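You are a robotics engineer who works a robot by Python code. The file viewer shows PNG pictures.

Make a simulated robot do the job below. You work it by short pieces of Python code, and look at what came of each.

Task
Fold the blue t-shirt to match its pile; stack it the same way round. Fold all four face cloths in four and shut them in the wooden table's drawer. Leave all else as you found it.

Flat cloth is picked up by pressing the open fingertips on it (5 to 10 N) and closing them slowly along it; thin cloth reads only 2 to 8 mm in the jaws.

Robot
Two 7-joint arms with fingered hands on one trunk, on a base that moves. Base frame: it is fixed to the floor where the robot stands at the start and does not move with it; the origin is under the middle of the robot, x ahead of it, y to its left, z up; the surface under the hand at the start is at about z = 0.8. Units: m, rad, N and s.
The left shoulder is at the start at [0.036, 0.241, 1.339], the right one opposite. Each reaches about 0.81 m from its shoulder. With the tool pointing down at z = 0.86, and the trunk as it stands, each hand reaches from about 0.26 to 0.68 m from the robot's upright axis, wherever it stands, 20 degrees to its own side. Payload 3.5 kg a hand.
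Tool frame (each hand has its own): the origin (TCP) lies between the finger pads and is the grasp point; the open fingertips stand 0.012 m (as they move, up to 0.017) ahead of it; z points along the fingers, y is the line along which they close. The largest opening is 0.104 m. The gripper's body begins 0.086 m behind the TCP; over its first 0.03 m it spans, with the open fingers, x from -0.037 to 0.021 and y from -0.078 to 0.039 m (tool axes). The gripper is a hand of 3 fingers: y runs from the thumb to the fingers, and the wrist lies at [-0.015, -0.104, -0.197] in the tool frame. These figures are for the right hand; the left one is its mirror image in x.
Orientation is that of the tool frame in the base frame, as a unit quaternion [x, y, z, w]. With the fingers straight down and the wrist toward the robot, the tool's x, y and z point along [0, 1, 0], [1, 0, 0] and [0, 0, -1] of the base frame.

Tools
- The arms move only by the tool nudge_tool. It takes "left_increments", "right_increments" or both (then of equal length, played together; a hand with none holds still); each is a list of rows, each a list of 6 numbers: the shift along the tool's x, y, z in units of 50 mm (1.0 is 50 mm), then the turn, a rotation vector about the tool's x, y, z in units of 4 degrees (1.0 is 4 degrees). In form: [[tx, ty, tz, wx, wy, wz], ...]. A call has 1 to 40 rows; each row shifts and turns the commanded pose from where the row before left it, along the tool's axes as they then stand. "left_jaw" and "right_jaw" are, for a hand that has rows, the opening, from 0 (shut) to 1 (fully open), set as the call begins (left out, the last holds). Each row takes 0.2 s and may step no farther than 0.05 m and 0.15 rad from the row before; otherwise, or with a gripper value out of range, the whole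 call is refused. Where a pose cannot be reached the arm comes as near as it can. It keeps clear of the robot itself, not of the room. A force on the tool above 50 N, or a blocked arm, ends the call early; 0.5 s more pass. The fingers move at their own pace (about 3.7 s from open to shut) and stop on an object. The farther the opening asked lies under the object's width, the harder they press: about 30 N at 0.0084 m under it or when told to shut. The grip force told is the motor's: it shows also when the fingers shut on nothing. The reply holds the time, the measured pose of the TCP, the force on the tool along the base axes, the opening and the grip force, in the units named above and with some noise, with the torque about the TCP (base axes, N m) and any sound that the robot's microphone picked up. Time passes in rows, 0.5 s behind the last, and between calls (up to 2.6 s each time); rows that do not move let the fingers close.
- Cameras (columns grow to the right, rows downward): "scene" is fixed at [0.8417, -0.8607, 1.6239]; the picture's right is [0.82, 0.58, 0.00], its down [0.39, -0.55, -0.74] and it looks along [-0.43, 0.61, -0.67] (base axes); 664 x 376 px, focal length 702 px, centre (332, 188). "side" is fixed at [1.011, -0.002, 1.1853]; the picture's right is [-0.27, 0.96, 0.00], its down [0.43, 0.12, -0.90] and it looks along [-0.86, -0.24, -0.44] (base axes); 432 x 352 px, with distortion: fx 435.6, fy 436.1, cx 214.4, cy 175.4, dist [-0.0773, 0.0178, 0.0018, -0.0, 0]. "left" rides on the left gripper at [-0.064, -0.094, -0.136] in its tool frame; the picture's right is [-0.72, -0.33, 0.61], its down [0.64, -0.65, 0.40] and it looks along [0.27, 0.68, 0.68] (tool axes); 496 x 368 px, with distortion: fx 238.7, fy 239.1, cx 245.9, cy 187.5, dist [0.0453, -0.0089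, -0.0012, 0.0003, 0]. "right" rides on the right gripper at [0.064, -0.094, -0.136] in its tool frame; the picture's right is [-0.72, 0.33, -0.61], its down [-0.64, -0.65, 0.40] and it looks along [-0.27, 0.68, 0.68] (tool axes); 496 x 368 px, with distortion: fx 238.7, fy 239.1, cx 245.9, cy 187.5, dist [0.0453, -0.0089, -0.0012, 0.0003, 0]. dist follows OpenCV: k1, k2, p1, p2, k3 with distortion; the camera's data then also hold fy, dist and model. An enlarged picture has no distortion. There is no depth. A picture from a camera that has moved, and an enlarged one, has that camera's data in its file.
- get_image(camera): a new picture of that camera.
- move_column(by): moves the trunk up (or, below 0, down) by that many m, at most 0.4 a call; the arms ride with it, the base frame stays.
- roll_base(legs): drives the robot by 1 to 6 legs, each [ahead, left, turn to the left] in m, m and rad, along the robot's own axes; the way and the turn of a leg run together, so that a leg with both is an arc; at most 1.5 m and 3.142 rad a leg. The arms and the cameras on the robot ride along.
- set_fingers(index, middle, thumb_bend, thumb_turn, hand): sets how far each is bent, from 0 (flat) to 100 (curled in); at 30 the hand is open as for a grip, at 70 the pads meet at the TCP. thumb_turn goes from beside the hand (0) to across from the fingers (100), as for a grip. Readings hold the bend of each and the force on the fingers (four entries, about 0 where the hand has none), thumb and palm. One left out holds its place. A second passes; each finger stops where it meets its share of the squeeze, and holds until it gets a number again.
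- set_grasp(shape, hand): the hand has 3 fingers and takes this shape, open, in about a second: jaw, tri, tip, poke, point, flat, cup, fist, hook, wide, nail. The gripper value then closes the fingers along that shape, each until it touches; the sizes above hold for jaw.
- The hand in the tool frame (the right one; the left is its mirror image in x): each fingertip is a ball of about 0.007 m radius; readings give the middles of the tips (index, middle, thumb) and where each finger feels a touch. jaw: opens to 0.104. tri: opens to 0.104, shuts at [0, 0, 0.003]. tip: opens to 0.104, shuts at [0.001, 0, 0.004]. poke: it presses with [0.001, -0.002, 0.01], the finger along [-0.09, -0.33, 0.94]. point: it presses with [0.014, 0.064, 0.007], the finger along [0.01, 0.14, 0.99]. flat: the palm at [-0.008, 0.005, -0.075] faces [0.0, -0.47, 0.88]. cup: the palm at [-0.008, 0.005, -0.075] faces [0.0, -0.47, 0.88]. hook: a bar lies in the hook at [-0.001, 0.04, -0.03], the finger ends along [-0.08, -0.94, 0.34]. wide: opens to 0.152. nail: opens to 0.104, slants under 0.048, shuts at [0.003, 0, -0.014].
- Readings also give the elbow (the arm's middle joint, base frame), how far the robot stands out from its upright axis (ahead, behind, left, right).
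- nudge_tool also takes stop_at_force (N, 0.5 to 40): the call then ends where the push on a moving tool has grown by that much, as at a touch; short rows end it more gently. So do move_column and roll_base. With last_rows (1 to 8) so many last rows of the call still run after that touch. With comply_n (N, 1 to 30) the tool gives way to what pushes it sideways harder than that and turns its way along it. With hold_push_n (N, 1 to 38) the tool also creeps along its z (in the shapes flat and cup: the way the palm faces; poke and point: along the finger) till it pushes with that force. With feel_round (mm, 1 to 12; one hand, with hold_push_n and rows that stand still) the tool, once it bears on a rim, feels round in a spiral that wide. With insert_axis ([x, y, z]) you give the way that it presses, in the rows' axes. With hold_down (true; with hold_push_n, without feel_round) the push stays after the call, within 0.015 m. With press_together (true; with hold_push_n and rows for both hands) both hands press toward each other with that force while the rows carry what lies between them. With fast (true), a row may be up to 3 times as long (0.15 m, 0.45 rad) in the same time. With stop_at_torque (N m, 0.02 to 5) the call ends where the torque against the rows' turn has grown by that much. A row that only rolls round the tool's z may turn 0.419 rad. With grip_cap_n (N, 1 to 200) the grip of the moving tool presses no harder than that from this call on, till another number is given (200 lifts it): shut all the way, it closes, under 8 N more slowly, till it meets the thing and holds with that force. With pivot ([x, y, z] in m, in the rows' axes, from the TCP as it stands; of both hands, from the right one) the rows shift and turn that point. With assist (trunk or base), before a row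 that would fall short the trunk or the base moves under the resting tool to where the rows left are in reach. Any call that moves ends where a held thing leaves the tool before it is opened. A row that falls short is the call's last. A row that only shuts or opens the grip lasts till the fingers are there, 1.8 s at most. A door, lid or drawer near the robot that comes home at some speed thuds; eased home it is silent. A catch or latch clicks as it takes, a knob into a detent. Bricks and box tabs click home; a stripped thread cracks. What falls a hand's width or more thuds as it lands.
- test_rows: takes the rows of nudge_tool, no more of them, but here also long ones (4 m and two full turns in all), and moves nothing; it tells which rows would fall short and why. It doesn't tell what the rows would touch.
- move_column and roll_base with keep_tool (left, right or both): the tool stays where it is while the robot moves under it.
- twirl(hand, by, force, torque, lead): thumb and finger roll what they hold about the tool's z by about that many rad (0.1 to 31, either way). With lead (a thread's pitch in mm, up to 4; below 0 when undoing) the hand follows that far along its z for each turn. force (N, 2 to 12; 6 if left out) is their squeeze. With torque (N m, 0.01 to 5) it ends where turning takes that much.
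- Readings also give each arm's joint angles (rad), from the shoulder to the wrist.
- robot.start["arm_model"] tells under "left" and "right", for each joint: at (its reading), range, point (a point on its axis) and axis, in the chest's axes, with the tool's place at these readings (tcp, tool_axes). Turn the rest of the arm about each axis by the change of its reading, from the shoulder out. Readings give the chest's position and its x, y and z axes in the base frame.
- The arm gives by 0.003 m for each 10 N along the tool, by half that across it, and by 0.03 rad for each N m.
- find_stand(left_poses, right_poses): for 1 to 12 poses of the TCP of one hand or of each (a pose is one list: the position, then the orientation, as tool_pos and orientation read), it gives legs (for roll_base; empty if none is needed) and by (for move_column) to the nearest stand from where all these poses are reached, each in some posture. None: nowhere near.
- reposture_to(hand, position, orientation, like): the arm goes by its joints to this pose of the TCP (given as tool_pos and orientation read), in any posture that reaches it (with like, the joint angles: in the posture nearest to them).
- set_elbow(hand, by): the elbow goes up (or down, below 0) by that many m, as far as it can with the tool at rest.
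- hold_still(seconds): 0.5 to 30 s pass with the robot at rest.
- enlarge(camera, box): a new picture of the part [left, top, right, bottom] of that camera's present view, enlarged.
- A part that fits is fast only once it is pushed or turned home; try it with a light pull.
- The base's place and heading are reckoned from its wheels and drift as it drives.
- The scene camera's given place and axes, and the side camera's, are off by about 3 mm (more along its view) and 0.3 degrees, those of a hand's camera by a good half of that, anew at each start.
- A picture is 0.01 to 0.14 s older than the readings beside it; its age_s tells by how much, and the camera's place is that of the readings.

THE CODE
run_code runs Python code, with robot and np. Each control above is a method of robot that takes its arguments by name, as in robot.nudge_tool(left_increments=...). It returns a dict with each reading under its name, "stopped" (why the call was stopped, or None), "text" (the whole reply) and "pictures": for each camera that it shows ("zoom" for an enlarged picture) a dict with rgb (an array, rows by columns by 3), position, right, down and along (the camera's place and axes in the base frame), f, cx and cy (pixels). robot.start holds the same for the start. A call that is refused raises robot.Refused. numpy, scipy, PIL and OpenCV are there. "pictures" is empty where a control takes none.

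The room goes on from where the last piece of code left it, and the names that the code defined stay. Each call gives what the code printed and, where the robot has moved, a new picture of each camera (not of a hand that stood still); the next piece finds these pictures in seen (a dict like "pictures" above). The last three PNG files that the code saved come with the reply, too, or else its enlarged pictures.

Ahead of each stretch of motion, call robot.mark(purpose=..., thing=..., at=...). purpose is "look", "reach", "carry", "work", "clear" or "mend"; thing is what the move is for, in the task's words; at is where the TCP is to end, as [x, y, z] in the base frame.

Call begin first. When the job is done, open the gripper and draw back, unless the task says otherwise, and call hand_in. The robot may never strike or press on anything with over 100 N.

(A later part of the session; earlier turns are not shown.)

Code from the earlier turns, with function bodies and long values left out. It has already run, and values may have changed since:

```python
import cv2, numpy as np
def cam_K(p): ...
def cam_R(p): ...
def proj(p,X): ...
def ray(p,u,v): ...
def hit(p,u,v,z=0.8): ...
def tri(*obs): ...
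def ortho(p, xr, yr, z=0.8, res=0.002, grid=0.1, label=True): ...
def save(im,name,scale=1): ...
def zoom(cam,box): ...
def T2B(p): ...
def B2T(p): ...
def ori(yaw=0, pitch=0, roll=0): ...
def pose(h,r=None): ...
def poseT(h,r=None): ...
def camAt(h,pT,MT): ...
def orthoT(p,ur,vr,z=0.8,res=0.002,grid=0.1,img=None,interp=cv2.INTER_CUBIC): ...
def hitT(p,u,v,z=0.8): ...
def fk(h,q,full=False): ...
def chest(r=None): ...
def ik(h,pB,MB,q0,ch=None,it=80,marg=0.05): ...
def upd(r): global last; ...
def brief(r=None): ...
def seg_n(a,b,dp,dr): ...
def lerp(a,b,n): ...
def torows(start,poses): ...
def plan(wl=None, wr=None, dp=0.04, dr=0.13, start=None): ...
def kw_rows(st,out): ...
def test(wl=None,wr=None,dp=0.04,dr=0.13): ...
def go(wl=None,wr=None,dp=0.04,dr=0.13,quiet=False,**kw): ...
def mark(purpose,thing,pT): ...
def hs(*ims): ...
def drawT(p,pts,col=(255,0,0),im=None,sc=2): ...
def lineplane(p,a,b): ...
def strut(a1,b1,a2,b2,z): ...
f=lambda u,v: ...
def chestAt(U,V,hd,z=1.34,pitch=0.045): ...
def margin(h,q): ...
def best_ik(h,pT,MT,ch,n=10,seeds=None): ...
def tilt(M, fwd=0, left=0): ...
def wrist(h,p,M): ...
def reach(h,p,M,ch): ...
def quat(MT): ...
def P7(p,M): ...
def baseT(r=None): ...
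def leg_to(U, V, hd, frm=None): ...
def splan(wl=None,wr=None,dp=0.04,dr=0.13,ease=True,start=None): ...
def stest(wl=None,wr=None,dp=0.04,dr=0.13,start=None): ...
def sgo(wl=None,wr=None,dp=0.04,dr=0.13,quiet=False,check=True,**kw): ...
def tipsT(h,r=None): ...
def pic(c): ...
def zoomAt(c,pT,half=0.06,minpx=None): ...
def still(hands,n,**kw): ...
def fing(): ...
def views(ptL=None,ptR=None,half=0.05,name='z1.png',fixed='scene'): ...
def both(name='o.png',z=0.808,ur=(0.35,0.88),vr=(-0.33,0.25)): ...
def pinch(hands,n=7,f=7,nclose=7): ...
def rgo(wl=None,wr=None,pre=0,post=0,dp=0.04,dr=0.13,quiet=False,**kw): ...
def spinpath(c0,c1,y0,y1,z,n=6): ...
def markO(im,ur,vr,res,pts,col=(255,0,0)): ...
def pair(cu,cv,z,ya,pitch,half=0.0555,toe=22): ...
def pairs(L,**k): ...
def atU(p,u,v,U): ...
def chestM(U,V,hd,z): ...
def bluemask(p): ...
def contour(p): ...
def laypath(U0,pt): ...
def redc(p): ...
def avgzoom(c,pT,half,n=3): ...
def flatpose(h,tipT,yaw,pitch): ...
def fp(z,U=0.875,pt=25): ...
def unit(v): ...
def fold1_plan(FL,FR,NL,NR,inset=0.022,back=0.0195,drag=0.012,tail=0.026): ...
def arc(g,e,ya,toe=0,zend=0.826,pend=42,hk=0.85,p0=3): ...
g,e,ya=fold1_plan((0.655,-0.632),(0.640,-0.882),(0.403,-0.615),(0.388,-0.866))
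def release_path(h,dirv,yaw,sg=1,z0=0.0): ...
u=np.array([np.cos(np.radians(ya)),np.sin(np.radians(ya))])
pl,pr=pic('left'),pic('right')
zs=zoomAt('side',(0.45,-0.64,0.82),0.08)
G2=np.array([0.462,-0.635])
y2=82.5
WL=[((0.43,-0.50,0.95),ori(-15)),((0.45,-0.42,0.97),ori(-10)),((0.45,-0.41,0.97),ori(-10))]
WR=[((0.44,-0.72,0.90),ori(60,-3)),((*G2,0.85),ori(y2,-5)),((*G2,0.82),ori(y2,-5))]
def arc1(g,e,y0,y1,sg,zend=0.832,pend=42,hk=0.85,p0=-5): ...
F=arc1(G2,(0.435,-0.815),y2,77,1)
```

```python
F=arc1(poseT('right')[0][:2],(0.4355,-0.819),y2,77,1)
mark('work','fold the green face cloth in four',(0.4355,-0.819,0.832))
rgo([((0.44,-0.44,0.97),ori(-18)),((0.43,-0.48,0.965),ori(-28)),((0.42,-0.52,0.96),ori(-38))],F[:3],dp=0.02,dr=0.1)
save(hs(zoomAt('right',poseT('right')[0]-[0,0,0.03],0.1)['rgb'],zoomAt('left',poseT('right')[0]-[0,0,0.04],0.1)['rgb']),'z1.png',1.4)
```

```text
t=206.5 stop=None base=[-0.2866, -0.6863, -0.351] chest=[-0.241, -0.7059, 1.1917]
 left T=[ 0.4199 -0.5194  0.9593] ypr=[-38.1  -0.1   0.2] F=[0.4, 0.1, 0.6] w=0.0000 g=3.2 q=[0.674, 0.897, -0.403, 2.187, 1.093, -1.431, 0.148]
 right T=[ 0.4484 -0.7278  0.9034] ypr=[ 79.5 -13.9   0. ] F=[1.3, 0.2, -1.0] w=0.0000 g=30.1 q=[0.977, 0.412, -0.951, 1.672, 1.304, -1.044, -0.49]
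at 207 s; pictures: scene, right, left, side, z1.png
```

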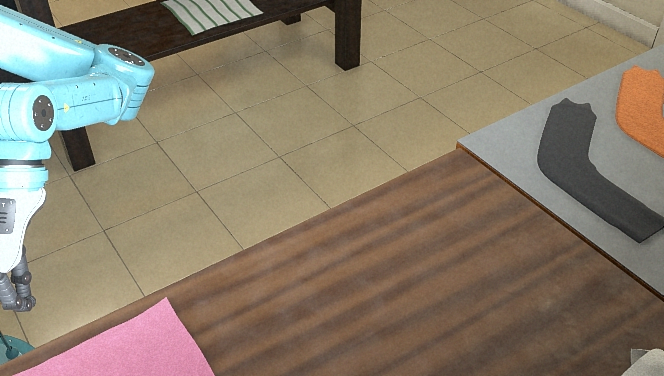

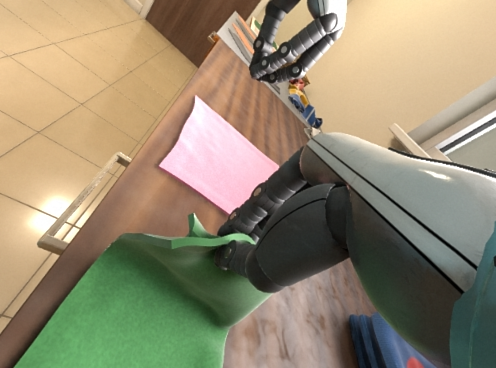

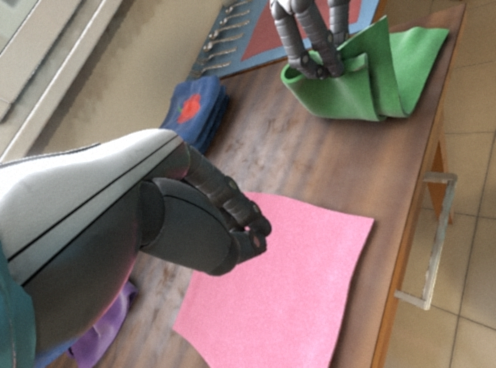

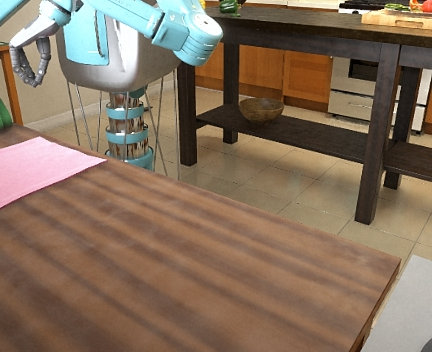

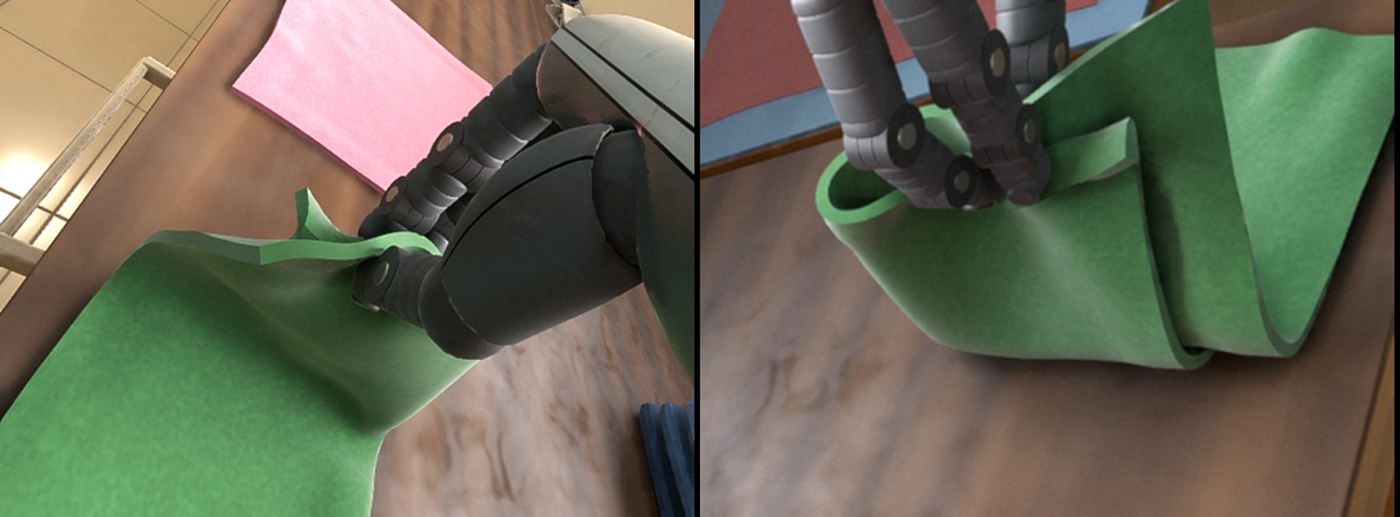

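```python
rgo(None,F[3:],dp=0.018,dr=0.1); fing()
z1=zoomAt('left',(0.45,-0.79,0.82),0.09)
p=poseT('right')[0]; d=-np.array([0.23,0.97])
q=lambda s,z:(p[0]+d[0]*s,p[1]+d[1]*s,z)
mark('clear','the green face cloth',q(0.06,0.90))
rgo(None,[(q(0.008,0.838),ori(77,34)),(q(0.03,0.84),ori(77,22)),(q(0.055,0.845),ori(77,12)),(q(0.05,0.93),ori(60,0))],pre=2,dp=0.016,dr=0.1,right_jaw=0.2)
z2=zoomAt('left',(0.45,-0.79,0.82),0.09); pr=pic('right')
save(hs(z1['rgb'],z2['rgb']),'z1.png',1.4)
save(hs(*[orthoT(p_,(0.35,0.58),(-0.92,-0.68),z=0.815,res=0.0005,grid=0.05) for p_ in (z2,pr)]),'o.png')
```

```text
t=209.4 stop=None base=[-0.2866, -0.6863, -0.351] chest=[-0.2411, -0.706, 1.1917]
 left T=[ 0.4198 -0.5195  0.9594] ypr=[-38.1  -0.1   0.2] F=[-0.3, -0.4, 0.2] w=0.0000 g=3.0 q=[0.674, 0.897, -0.403, 2.187, 1.093, -1.431, 0.15]
 right T=[ 0.4371 -0.819   0.834 ] ypr=[ 76.9 -42.1   0.4] F=[2.6, -0.6, 0.1] w=0.0000 g=30.3 q=[0.469, 0.529, -0.55, 1.494, 1.976, -0.93, -1.466]
   left bend [70.0, 71.0, 71.0, 100.0] ff [0.0, 0.0, 0.0, 0.0, 0.1, 0.0] tips [[0.4198, -0.5269, 0.9554], [0.4293, -0.5127, 0.9555], [0.4172, -0.5154, 0.9577]]
   right bend [71.0, 71.0, 64.0, 100.0] ff [0.1, 0.0, 0.1, 0.0, 0.0, 0.0] tips [[0.432, -0.8154, 0.8314], [0.4481, -0.8183, 0.8299], [0.4351, -0.8269, 0.8232]]
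t=213.9 stop=None base=[-0.2866, -0.6863, -0.351] chest=[-0.2413, -0.706, 1.1923]
 left T=[ 0.4198 -0.5195  0.9594] ypr=[-38.1  -0.1   0.2] F=[-0.2, -0.6, 0.3] w=0.0000 g=3.4 q=[0.674, 0.897, -0.403, 2.185, 1.091, -1.429, 0.148]
 right T=[ 0.425  -0.8678  0.9303] ypr=[59.7 -0.  -0.1] F=[0.8, -0.1, -0.7] w=0.0204 g=0.1 q=[0.953, 0.745, -0.84, 2.032, 1.164, -1.281, -0.038]
at 214 s; pictures: scene, right, side, z1.png, o.png
```

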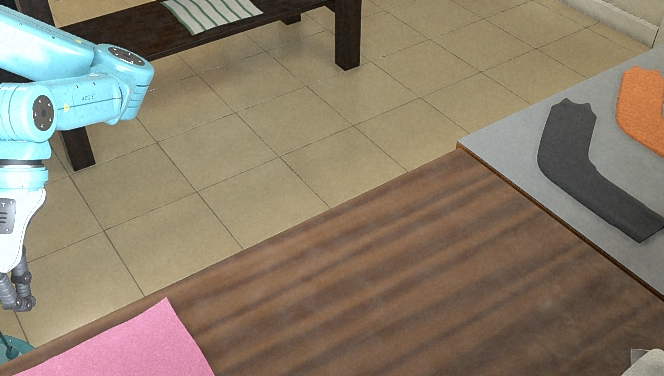

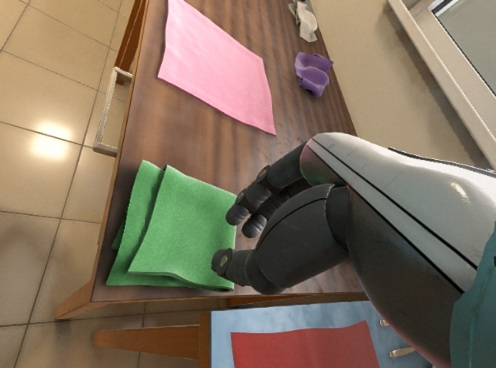

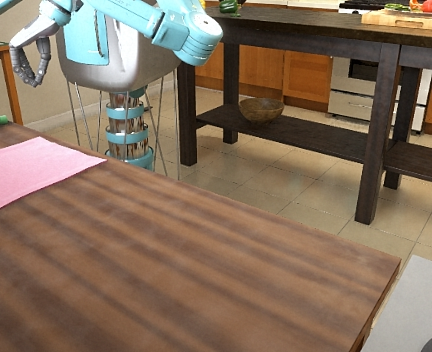

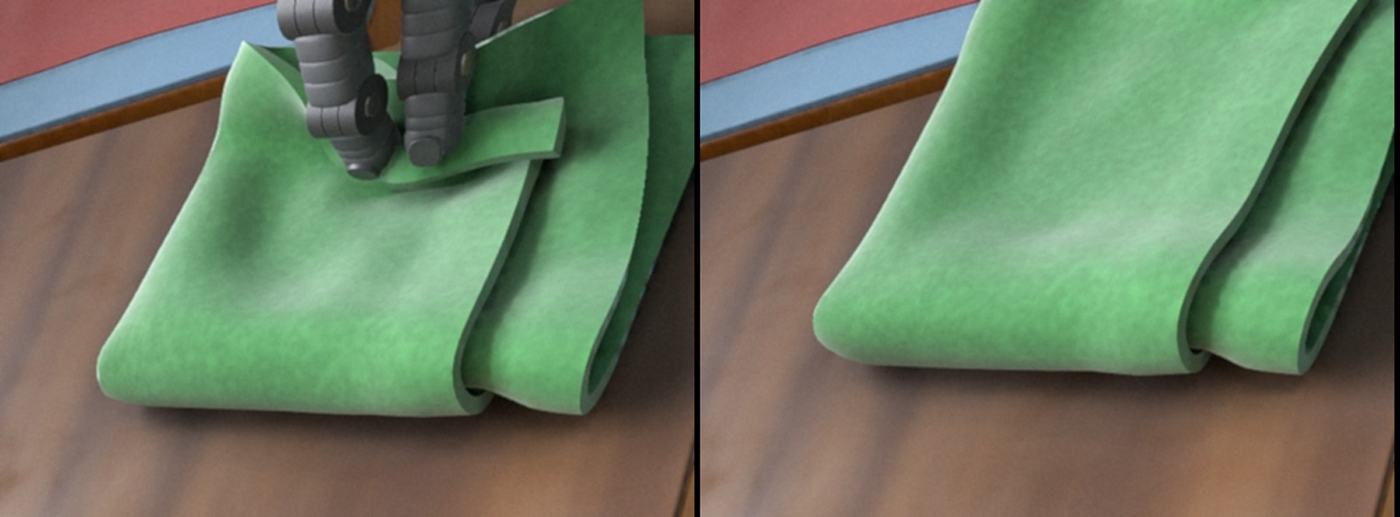

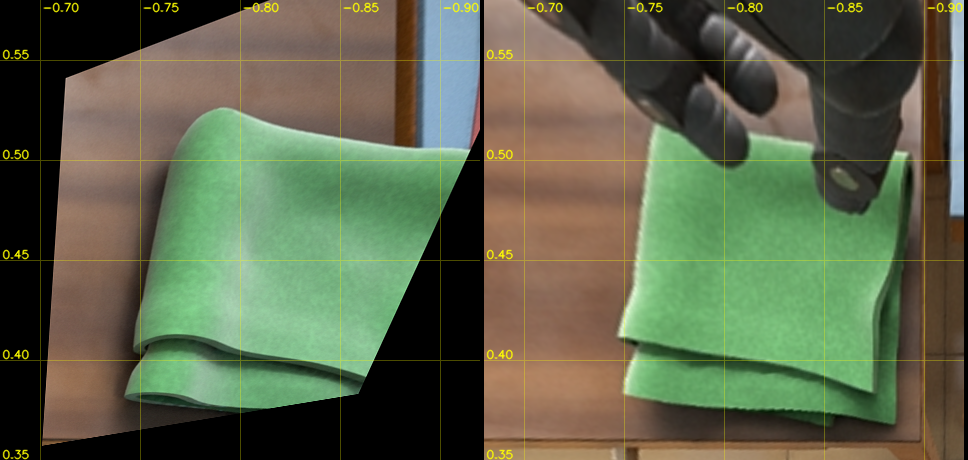

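```python
zr=zoomAt('right',(0.43,-0.82,0.815),0.085); zl=zoomAt('left',(0.40,-0.84,0.815),0.1)
save(hs(zr['rgb'],zl['rgb']),'z1.png',1.6)
```

```text
at 214 s; pictures: z1.png
```

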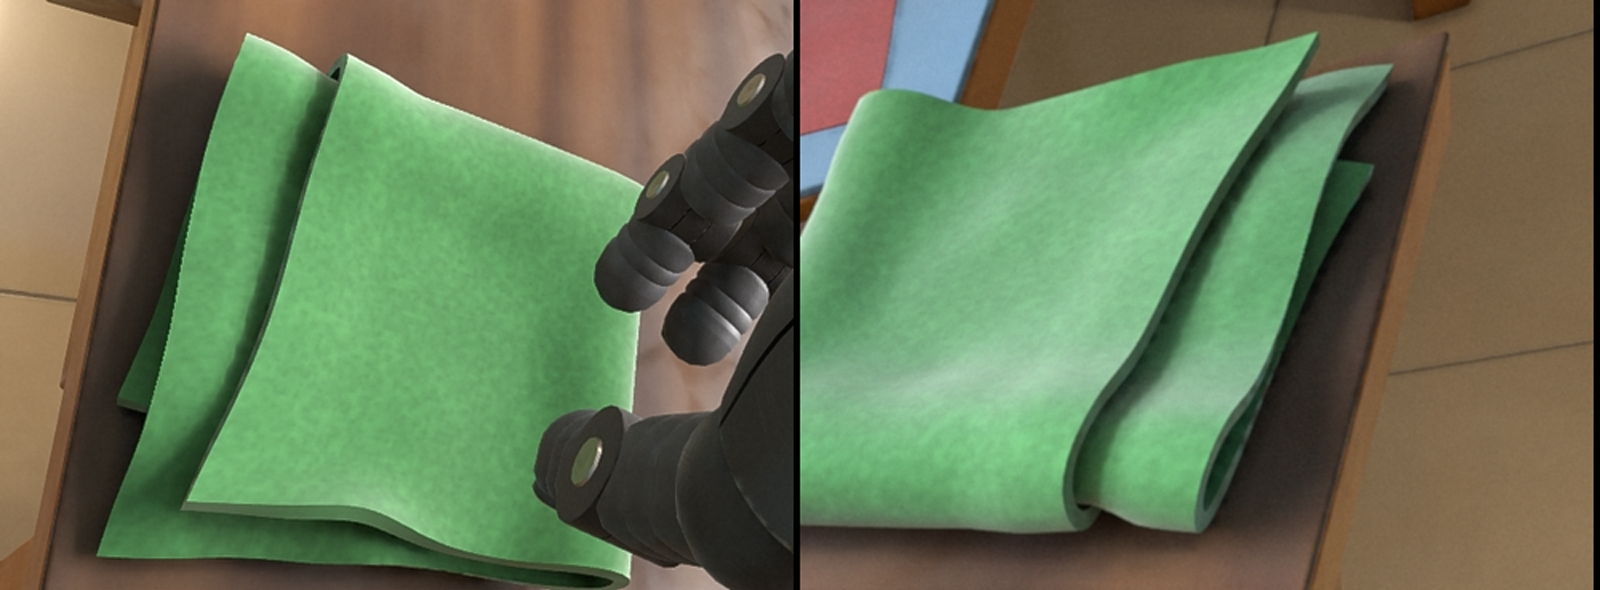

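```python
for n,a,b in [('D',(187,502),(517,33)),('C',(97,556),(593,65)),('B',(117,402),(572,165)),('fold near top',(247,35),(410,490)),('far right',(628,578),(66,93))]:
    X,e_=tri((zr,a[0]/1.6,a[1]/1.6),(zl,b[0]/1.6,b[1]/1.6)); print(n,B2T(X).round(3),round(e_[0],4))
```

```text
D [ 0.382 -0.876  0.824] 0.0002
C [ 0.371 -0.884  0.803] 0.0002
B [ 0.369 -0.851  0.804] 0.0
fold near top [ 0.382 -0.752  0.817] 0.001
far right [ 0.488 -0.894  0.836] 0.0004
at 214 s; pictures: none, as the robot has not moved
```

```python
mark('mend','even up the second fold of the green face cloth',(0.46,-0.757,0.83))
rgo(None,[((0.45,-0.81,0.89),ori(15)),((0.457,-0.785,0.86),ori(-8)),((0.457,-0.785,0.831),ori(-8))],dp=0.025,right_jaw=0.42); fing()
z1=zoomAt('left',(0.43,-0.81,0.82),0.1)
rgo(None,[((0.461,-0.758,0.831),ori(-8))],dp=0.007)
z2=zoomAt('left',(0.43,-0.81,0.82),0.1)
save(hs(z1['rgb'],z2['rgb']),'z1.png',1.5)
```

```text
t=216.5 stop=None base=[-0.2866, -0.6863, -0.351] chest=[-0.2412, -0.706, 1.1922]
 left T=[ 0.4198 -0.5195  0.9594] ypr=[-38.1  -0.1   0.2] F=[-0.2, -0.3, 0.2] w=0.0000 g=2.7 q=[0.674, 0.897, -0.403, 2.185, 1.091, -1.431, 0.148]
 right T=[ 0.4565 -0.7842  0.8312] ypr=[-7.8  0.1  0.1] F=[0.7, -0.1, 1.1] w=0.0428 g=0.0 q=[0.805, 0.227, -1.065, 1.794, 0.093, -1.679, 1.187]
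   left bend [70.0, 71.0, 71.0, 100.0] ff [0.0, 0.1, 0.0, 0.1, 0.1, 0.0] tips [[0.4198, -0.5269, 0.9554], [0.4293, -0.5127, 0.9555], [0.4172, -0.5154, 0.9577]]
   right bend [53.0, 53.0, 55.0, 100.0] ff [0.0, 0.0, 0.1, 0.0, 0.0, 0.1] tips [[0.4859, -0.7819, 0.8268], [0.4842, -0.7989, 0.8269], [0.4268, -0.7805, 0.828]]
t=217.8 stop=None base=[-0.2866, -0.6863, -0.351] chest=[-0.2412, -0.7059, 1.1922]
 left T=[ 0.4198 -0.5195  0.9594] ypr=[-38.1  -0.1   0.2] F=[-0.2, 0.1, 0.6] w=0.0000 g=3.3 q=[0.674, 0.897, -0.403, 2.185, 1.091, -1.431, 0.148]
 right T=[ 0.4607 -0.7582  0.8309] ypr=[-7.6  0.   0. ] F=[0.3, -0.8, 0.0] w=0.0428 g=0.1 q=[0.826, 0.145, -1.08, 1.712, 0.072, -1.676, 1.194]
at 218 s; pictures: scene, right, side, z1.png
```

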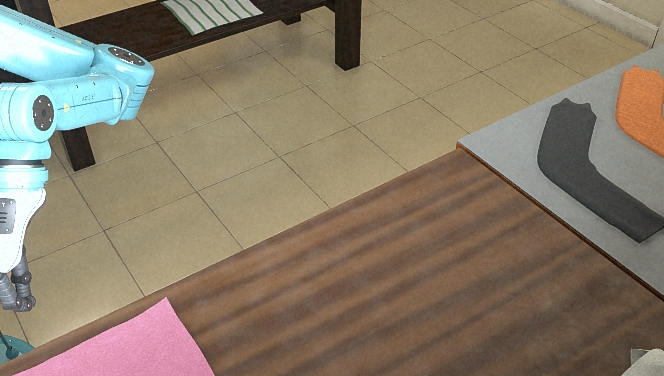

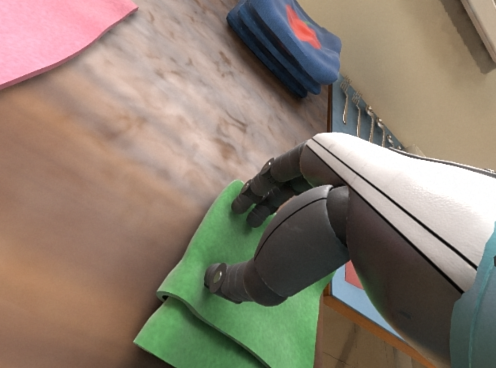

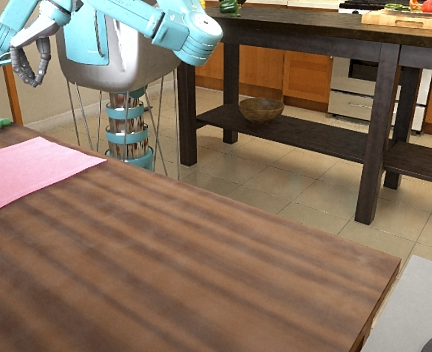

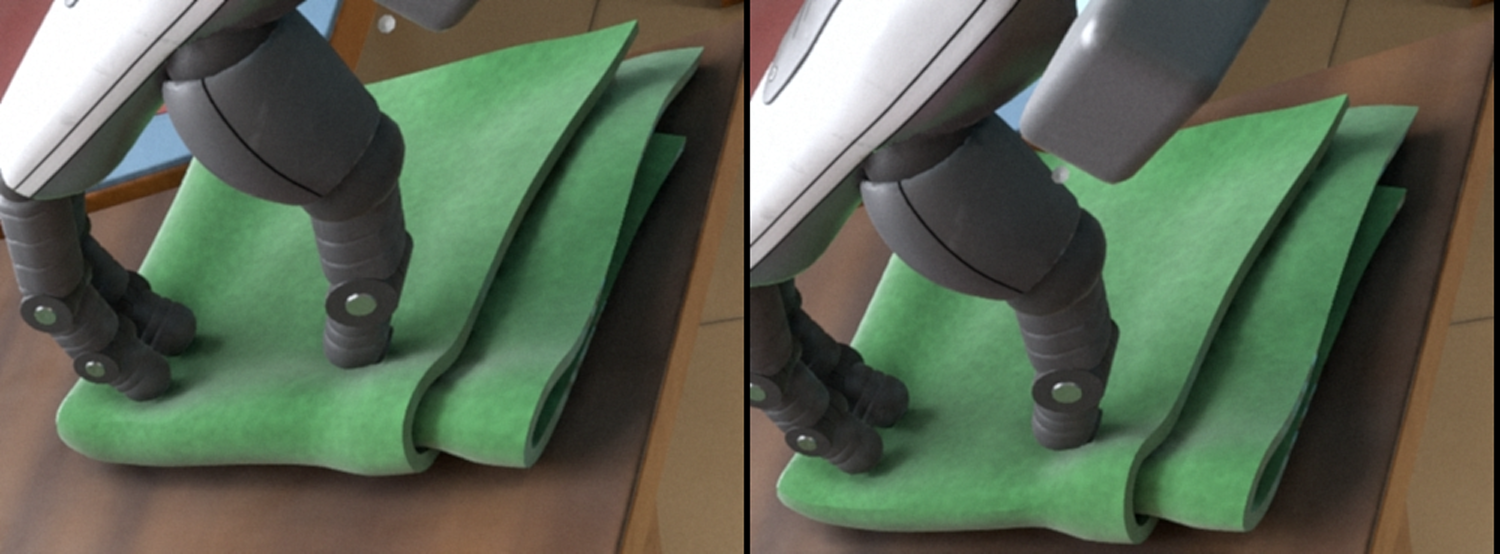

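```python
mark('mend','the flap of the green face cloth',(0.435,-0.865,0.87))
rgo(None,[((0.455,-0.77,0.875),ori(5)),((0.44,-0.84,0.885),ori(55,5)),((0.435,-0.868,0.868),ori(80,10))],dp=0.025,right_jaw=0.27)
zr=zoomAt('right',(0.435,-0.83,0.815),0.07); zl=zoomAt('left',(0.43,-0.82,0.815),0.09)
save(hs(zr['rgb'],zl['rgb']),'z1.png',1.6)
ur,vr=(0.35,0.55),(-0.92,-0.70)
save(markO(orthoT(pic('right'),ur,vr,z=0.812,res=0.0004,grid=0.025),ur,vr,0.0004,list(tipsT('right'))),'o.png')
```

```text
t=221.1 stop=None base=[-0.2866, -0.6863, -0.351] chest=[-0.2414, -0.706, 1.1927]
 left T=[ 0.4198 -0.5195  0.9594] ypr=[-38.1  -0.1   0.2] F=[-0.1, 0.1, 0.5] w=0.0000 g=3.1 q=[0.672, 0.897, -0.405, 2.185, 1.091, -1.429, 0.148]
 right T=[ 0.4342 -0.8672  0.8678] ypr=[79.9 -9.9 -0.1] F=[1.2, -0.5, -0.5] w=0.0263 g=0.1 q=[0.916, 0.784, -0.967, 1.752, 1.571, -0.997, -0.754]
at 221 s; pictures: scene, right, side, z1.png, o.png
```

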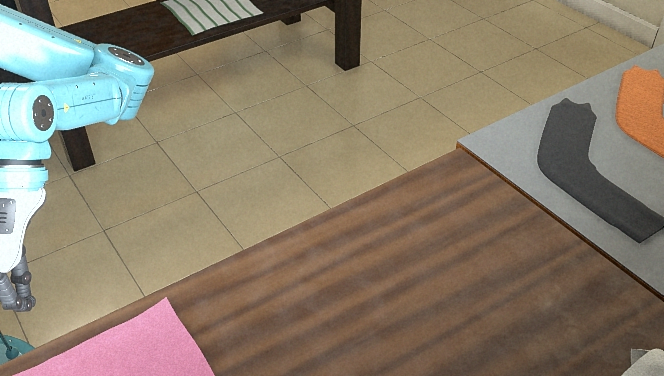

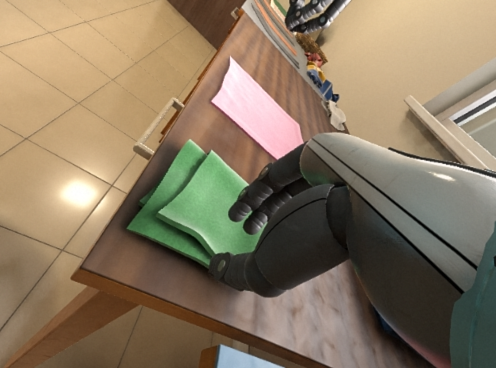

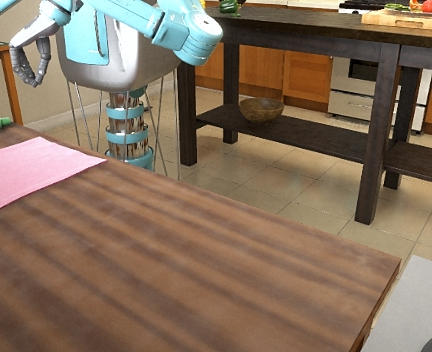

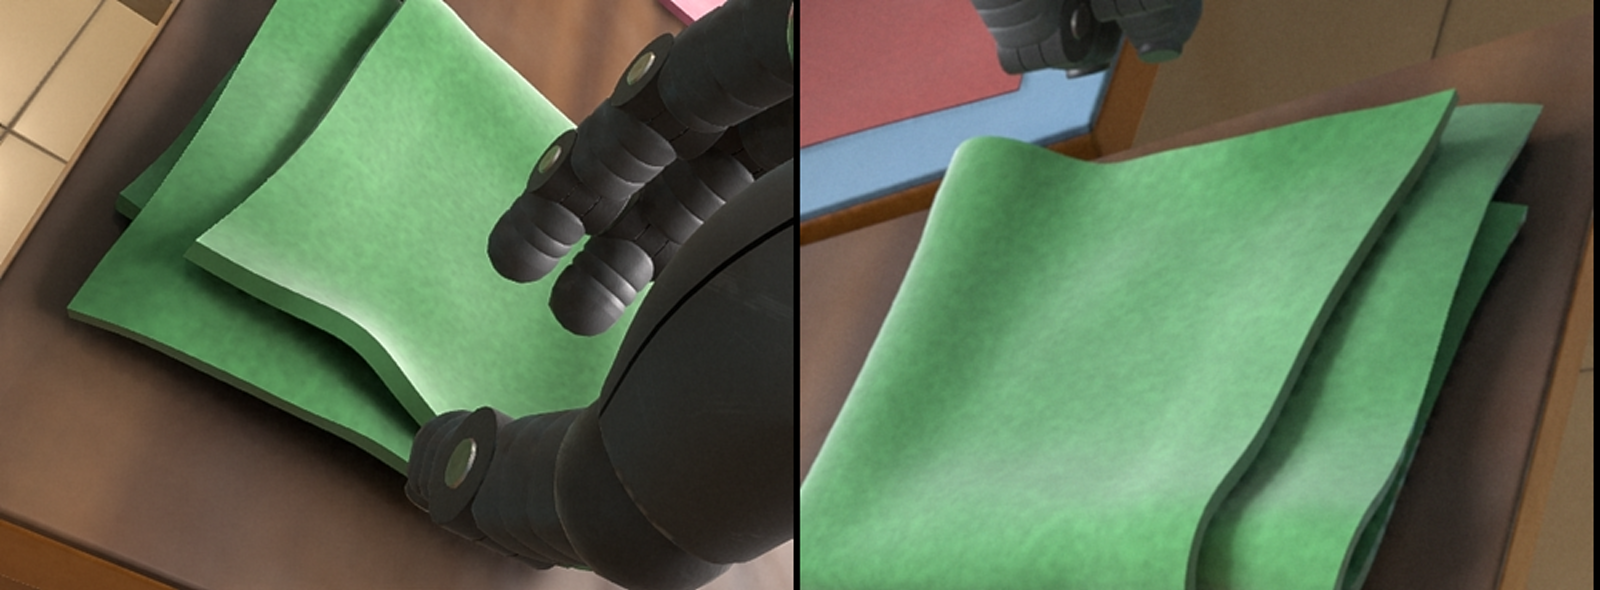

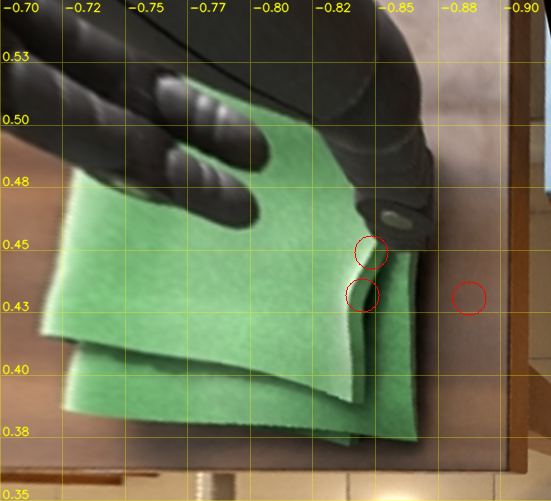

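```python
mark('reach','the pink face cloth, far corners',(0.62,-0.46,0.85))
rgo([((0.44,-0.60,0.965),ori(-25))],[((0.44,-0.87,0.92),ori(55)),((0.45,-0.87,0.96),ori(25))][1:],dp=0.03,left_jaw=0.26,right_jaw=0.26)
r=upd(robot.roll_base(legs=[leg_to(-0.03,-0.465,0)])); brief(); print(baseT())
pl,pr=pic('left'),pic('right')
save(hs(*[orthoT(p,(0.35,0.72),(-0.65,-0.28),z=0.804,res=0.0006,grid=0.05) for p in (pl,pr)]),'o.png')
```

```text
t=223.2 stop=None base=[-0.2866, -0.6863, -0.351] chest=[-0.2413, -0.7059, 1.1922]
 left T=[ 0.4402 -0.5997  0.9647] ypr=[-25.1   0.1   0. ] F=[0.3, 0.2, -0.1] w=0.0272 g=0.1 q=[0.853, 0.609, -0.627, 2.18, 0.752, -1.649, 0.518]
 right T=[ 0.4504 -0.8706  0.9609] ypr=[24.9 -0.5 -0. ] F=[0.2, 0.2, -0.7] w=0.0259 g=0.1 q=[1.1, 0.714, -0.963, 2.133, 0.815, -1.461, 0.726]
t=225.4 stop=None base=[-0.1899, -0.4275, -0.355] chest=[-0.1423, -0.4448, 1.1922]
 left T=[ 0.443  -0.3211  0.9648] ypr=[-25.2   0.3  -0. ] F=[0.1, -0.3, 0.0] w=0.0272 g=0.0 q=[0.853, 0.609, -0.627, 2.182, 0.752, -1.649, 0.518]
 right T=[ 0.4534 -0.5918  0.9606] ypr=[24.9 -0.4  0.1] F=[0.7, -0.1, -0.1] w=0.0259 g=0.2 q=[1.1, 0.714, -0.963, 2.133, 0.817, -1.459, 0.723]
(np.float64(-0.03141947903743441), np.float64(-0.4667237687722966), np.float64(-0.24000172714422072))
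at 225 s; pictures: scene, right, left, side, o.png
```

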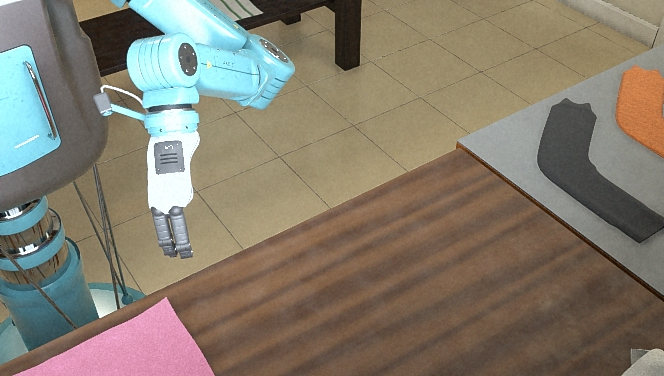

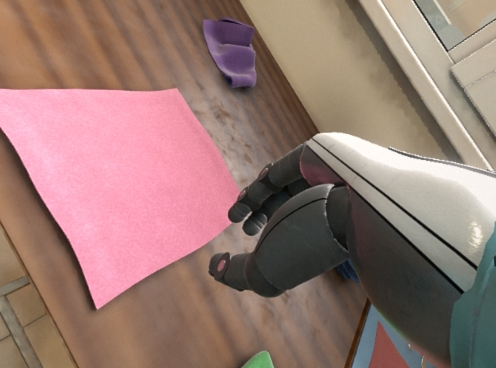

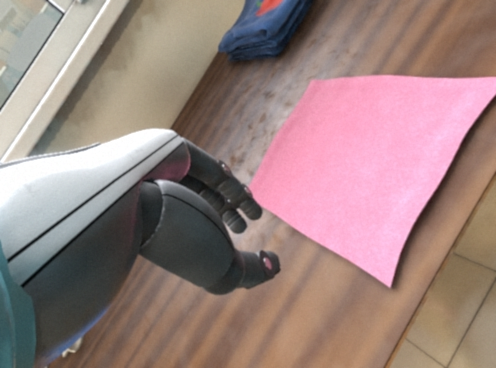

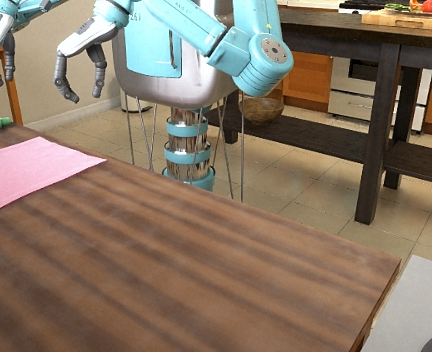

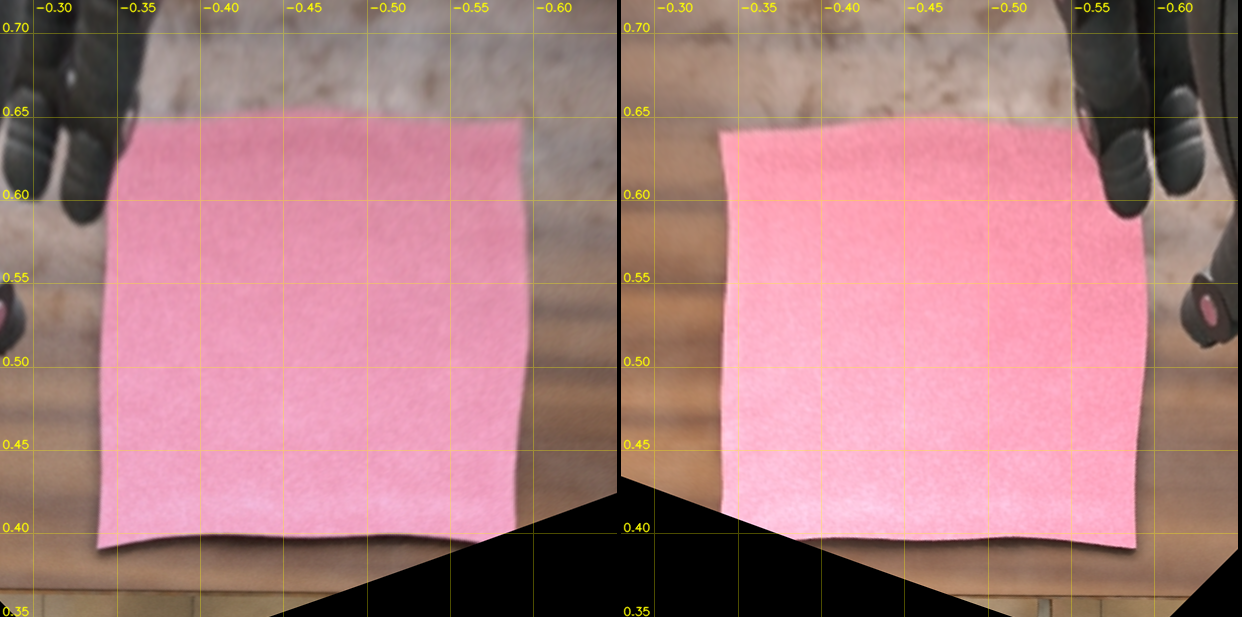

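```python
def do_pinch_far(FL,FR,NL,NR,name,toe=3):
    g,e,ya=fold1_plan(FL,FR,NL,NR,back=0.018)
    mark('reach',name+', far corners',(*g['left'],0.815))
    app={h:[((g[h][0]-0.015,g[h][1],0.875),ori(ya+s*(toe+4),3)),((g[h][0],g[h][1],0.84),ori(ya+s*toe,3)),((g[h][0],g[h][1],0.818),ori(ya+s*toe,3))] for h,s in (('left',-1),('right',1))}
    rgo(app['left'],app['right'],dp=0.03,left_jaw=0.26,right_jaw=0.26)
    mark('work','pinch '+name,(*g['left'],0.812))
    still(('left','right'),6,hold_push_n=7); t0={h:tipsT(h) for h in g}
    still(('left','right'),7,hold_push_n=7,left_jaw=0.0,right_jaw=0.0); brief()
    u=np.array([np.cos(np.radians(ya)),np.sin(np.radians(ya))])
    drag={h:float((tipsT(h)[2]-t0[h][2])[:2]@u) for h in g}; print('drag',drag)
    return g,ya,u,drag
PK=((0.644,-0.340),(0.645,-0.590),(0.391,-0.338),(0.391,-0.589))
g,ya,u,drag=do_pinch_far(*PK,'the pink face cloth')
views(fixed=None,half=0.04)
save(orthoT(pic('scene'),(0.35,0.6),(-0.6,-0.3),z=0.804,res=0.0006,grid=0.05),'o.png')
```

```text
t=228.5 stop=None base=[-0.1898, -0.427, -0.355] chest=[-0.1423, -0.4446, 1.1922]
 left T=[ 0.626  -0.3618  0.8188] ypr=[-2.8 -3.  -0.1] F=[0.1, 0.0, -0.1] w=0.0272 g=0.0 q=[0.963, 0.169, -0.792, 1.145, 0.26, -1.105, 0.634]
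 right T=[ 0.6266 -0.5686  0.8192] ypr=[ 3.3 -3.  -0.1] F=[0.8, -0.1, 0.2] w=0.0259 g=0.1 q=[1.096, 0.255, -1.08, 1.136, 0.426, -1.044, 0.806]
t=233.4 stop=None base=[-0.1898, -0.427, -0.355] chest=[-0.1435, -0.4441, 1.1923]
 left T=[ 0.6271 -0.363   0.8155] ypr=[-2.9 -3.4 -0.1] F=[0.7, 0.2, 7.2] w=0.0000 g=30.1 q=[0.962, 0.162, -0.792, 1.124, 0.253, -1.082, 0.634]
 right T=[ 0.6272 -0.5669  0.8148] ypr=[ 3.4 -3.3  0.2] F=[0.3, 0.9, 7.1] w=0.0000 g=30.1 q=[1.091, 0.244, -1.079, 1.114, 0.421, -1.021, 0.803]
drag {'left': 0.011632168668871654, 'right': 0.012972444760498802}
at 233 s; pictures: scene, right, left, side, z1.png, o.png
```

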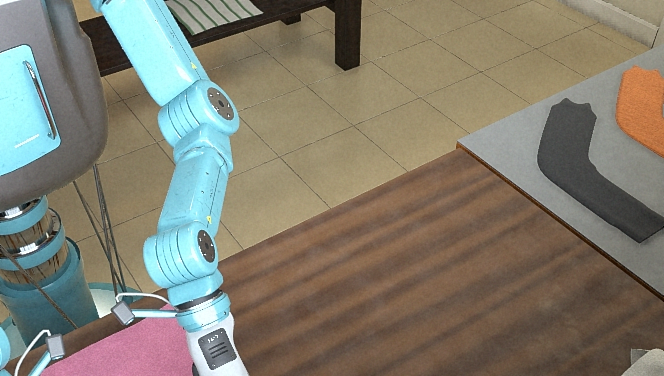

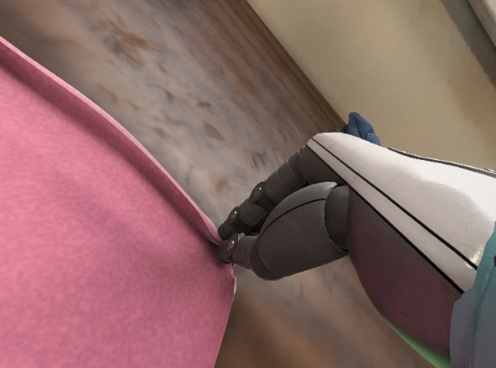

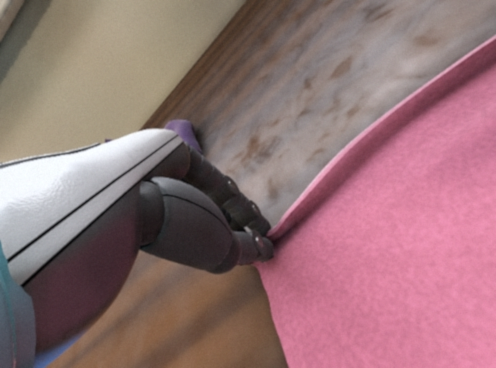

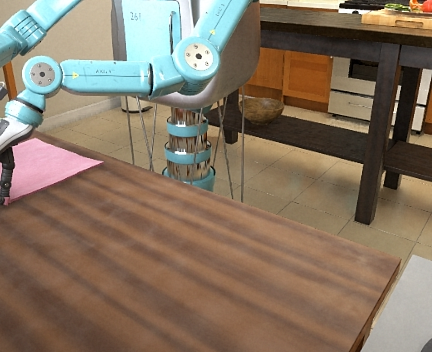

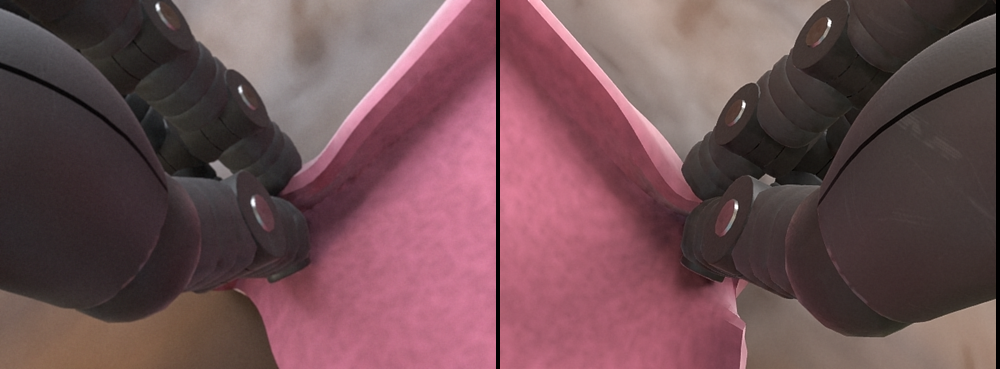

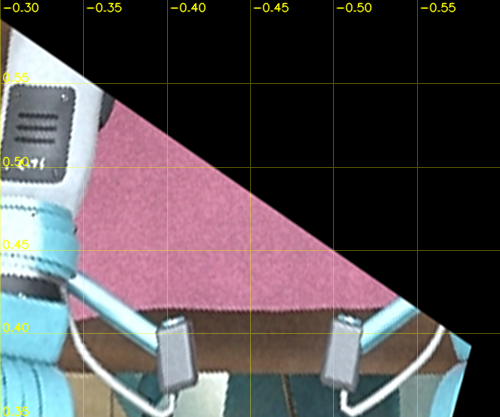

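```python
def do_fold1(NL,NR,ya,u,drag,name,tail=0.040,toe=3,inset=0.022):
    NL,NR=np.array(NL),np.array(NR); vn=unit(NL-NR)
    g={h:poseT(h)[0][:2] for h in ('left','right')}
    e={'left':NL-inset*vn+(drag['left']+tail)*u,'right':NR+inset*vn+(drag['right']+tail)*u}
    W=arc(g,e,ya,toe=toe,zend=0.827)
    mark('work','fold '+name+' in half',(*e['left'],0.827))
    rgo(W['left'],W['right'],dp=0.02,dr=0.09)
def do_release1(ya,u,name,toe=3,up=None):
    P={h:poseT(h)[0] for h in ('left','right')}; W={}
    for h,s in (('left',-1),('right',1)):
        q=lambda d,z:(P[h][0]-u[0]*d,P[h][1]-u[1]*d,z)
        W[h]=[(q(0.0,0.836),ori(ya+s*toe,36))]
    mark('clear',name,up['left'][0])
    rgo(W['left'],W['right'],pre=1,post=2,dp=0.003,dr=0.04,quiet=True,left_jaw=0.33,right_jaw=0.33)
    zs=zoomAt('side',P['left'],0.05)
    for h,s in (('left',-1),('right',1)):
        q=lambda d,z:(P[h][0]-u[0]*d,P[h][1]-u[1]*d,z)
        W[h]=[(q(0.02,0.835),ori(ya+s*toe,18)),(q(0.055,0.833),ori(ya+s*toe,6)),(q(0.065,0.86),ori(ya+s*8,3)),up[h]]
    rgo(W['left'],W['right'],dp=0.02,dr=0.1)
    return zs
do_fold1(PK[2],PK[3],ya,u,drag,'the pink face cloth')
pl,pr=pic('left'),pic('right'); z0=zoomAt('side',poseT('left')[0],0.05)
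s1=pic('scene'); s2=pic('side'); ur,vr=(0.35,0.6),(-0.62,-0.3)
save(hs(z0['rgb'],orthoT(s2,ur,vr,z=0.806,res=0.0006,grid=0.05),orthoT(s1,ur,vr,z=0.806,res=0.0006,grid=0.05)),'o.png')
```

```text
t=236.7 stop=None base=[-0.1898, -0.427, -0.355] chest=[-0.1425, -0.4445, 1.1921]
 left T=[ 0.442  -0.3593  0.826 ] ypr=[ -3.  -41.9  -0. ] F=[-2.7, -0.6, -0.7] w=0.0000 g=30.2 q=[0.241, 0.515, -0.977, 1.998, -0.946, -1.009, 1.396]
 right T=[ 0.4428 -0.5675  0.8265] ypr=[  2.9 -42.   -0.3] F=[2.5, -0.2, 2.9] w=0.0000 g=29.1 q=[0.55, 0.602, -1.347, 1.988, -0.864, -1.258, 1.587]
at 237 s; pictures: scene, right, left, side, o.png
```

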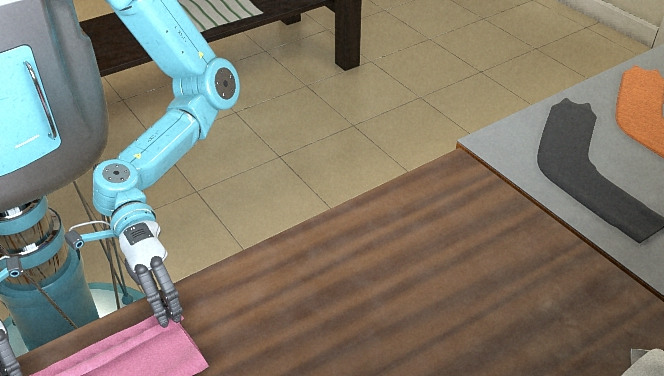

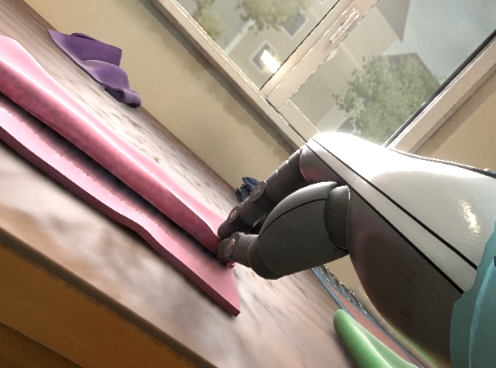

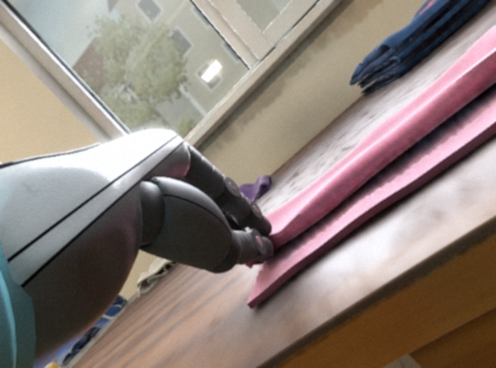

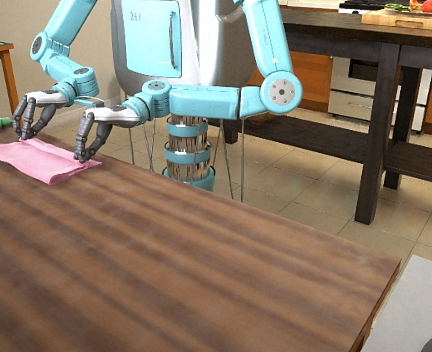

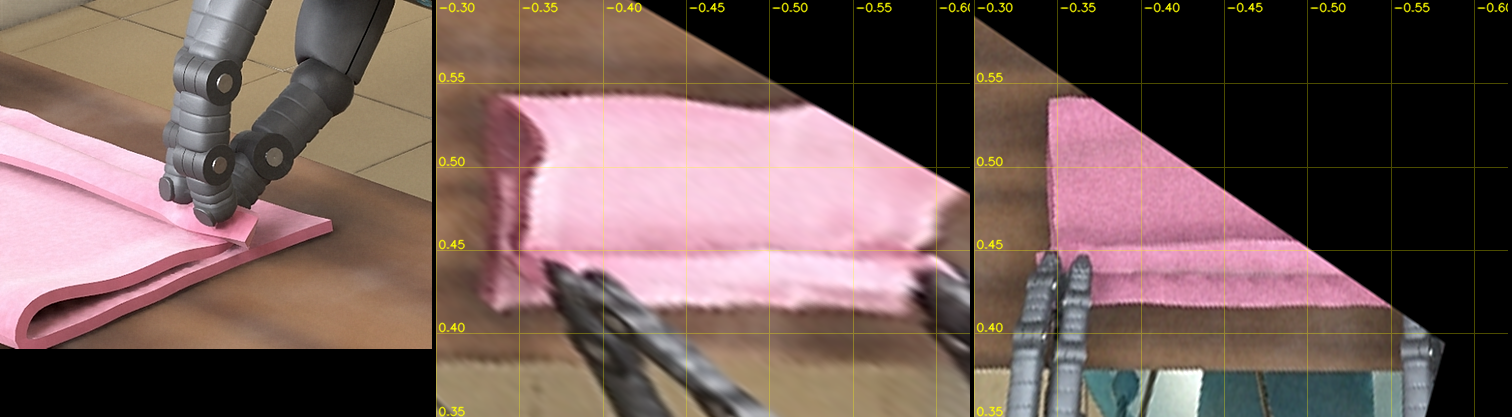

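```python
rgo([(poseT('left')[0]+[-0.007,0,0.001],None)],[(poseT('right')[0]+[-0.007,0,0.001],None)],quiet=True)
zs=do_release1(ya,u,'the pink face cloth',up={'left':((0.40,-0.33,0.93),ori(-25)),'right':((0.40,-0.60,0.93),ori(25))})
pl,pr=pic('left'),pic('right')
save(hs(*[orthoT(p,(0.35,0.6),(-0.63,-0.30),z=0.808,res=0.0005,grid=0.05) for p in (pl,pr)]),'o.png')
save(hs(zs['rgb'],zoomAt('side',(0.45,-0.37,0.81),0.06)['rgb']),'z2.png',1.5)
```

```text
t=242.6 stop=None base=[-0.1898, -0.427, -0.355] chest=[-0.1425, -0.4445, 1.1922]
 left T=[ 0.4004 -0.3296  0.9301] ypr=[-24.9  -0.2  -0.4] F=[0.0, -0.4, 0.6] w=0.0340 g=0.1 q=[0.654, 0.595, -0.604, 2.325, 0.614, -1.656, 0.545]
 right T=[ 0.3998 -0.5998  0.9306] ypr=[24.9 -0.2 -0. ] F=[0.9, -0.1, -0.5] w=0.0351 g=0.1 q=[0.93, 0.792, -0.944, 2.327, 0.709, -1.478, 0.796]
at 243 s; pictures: scene, right, left, side, o.png, z2.png
```

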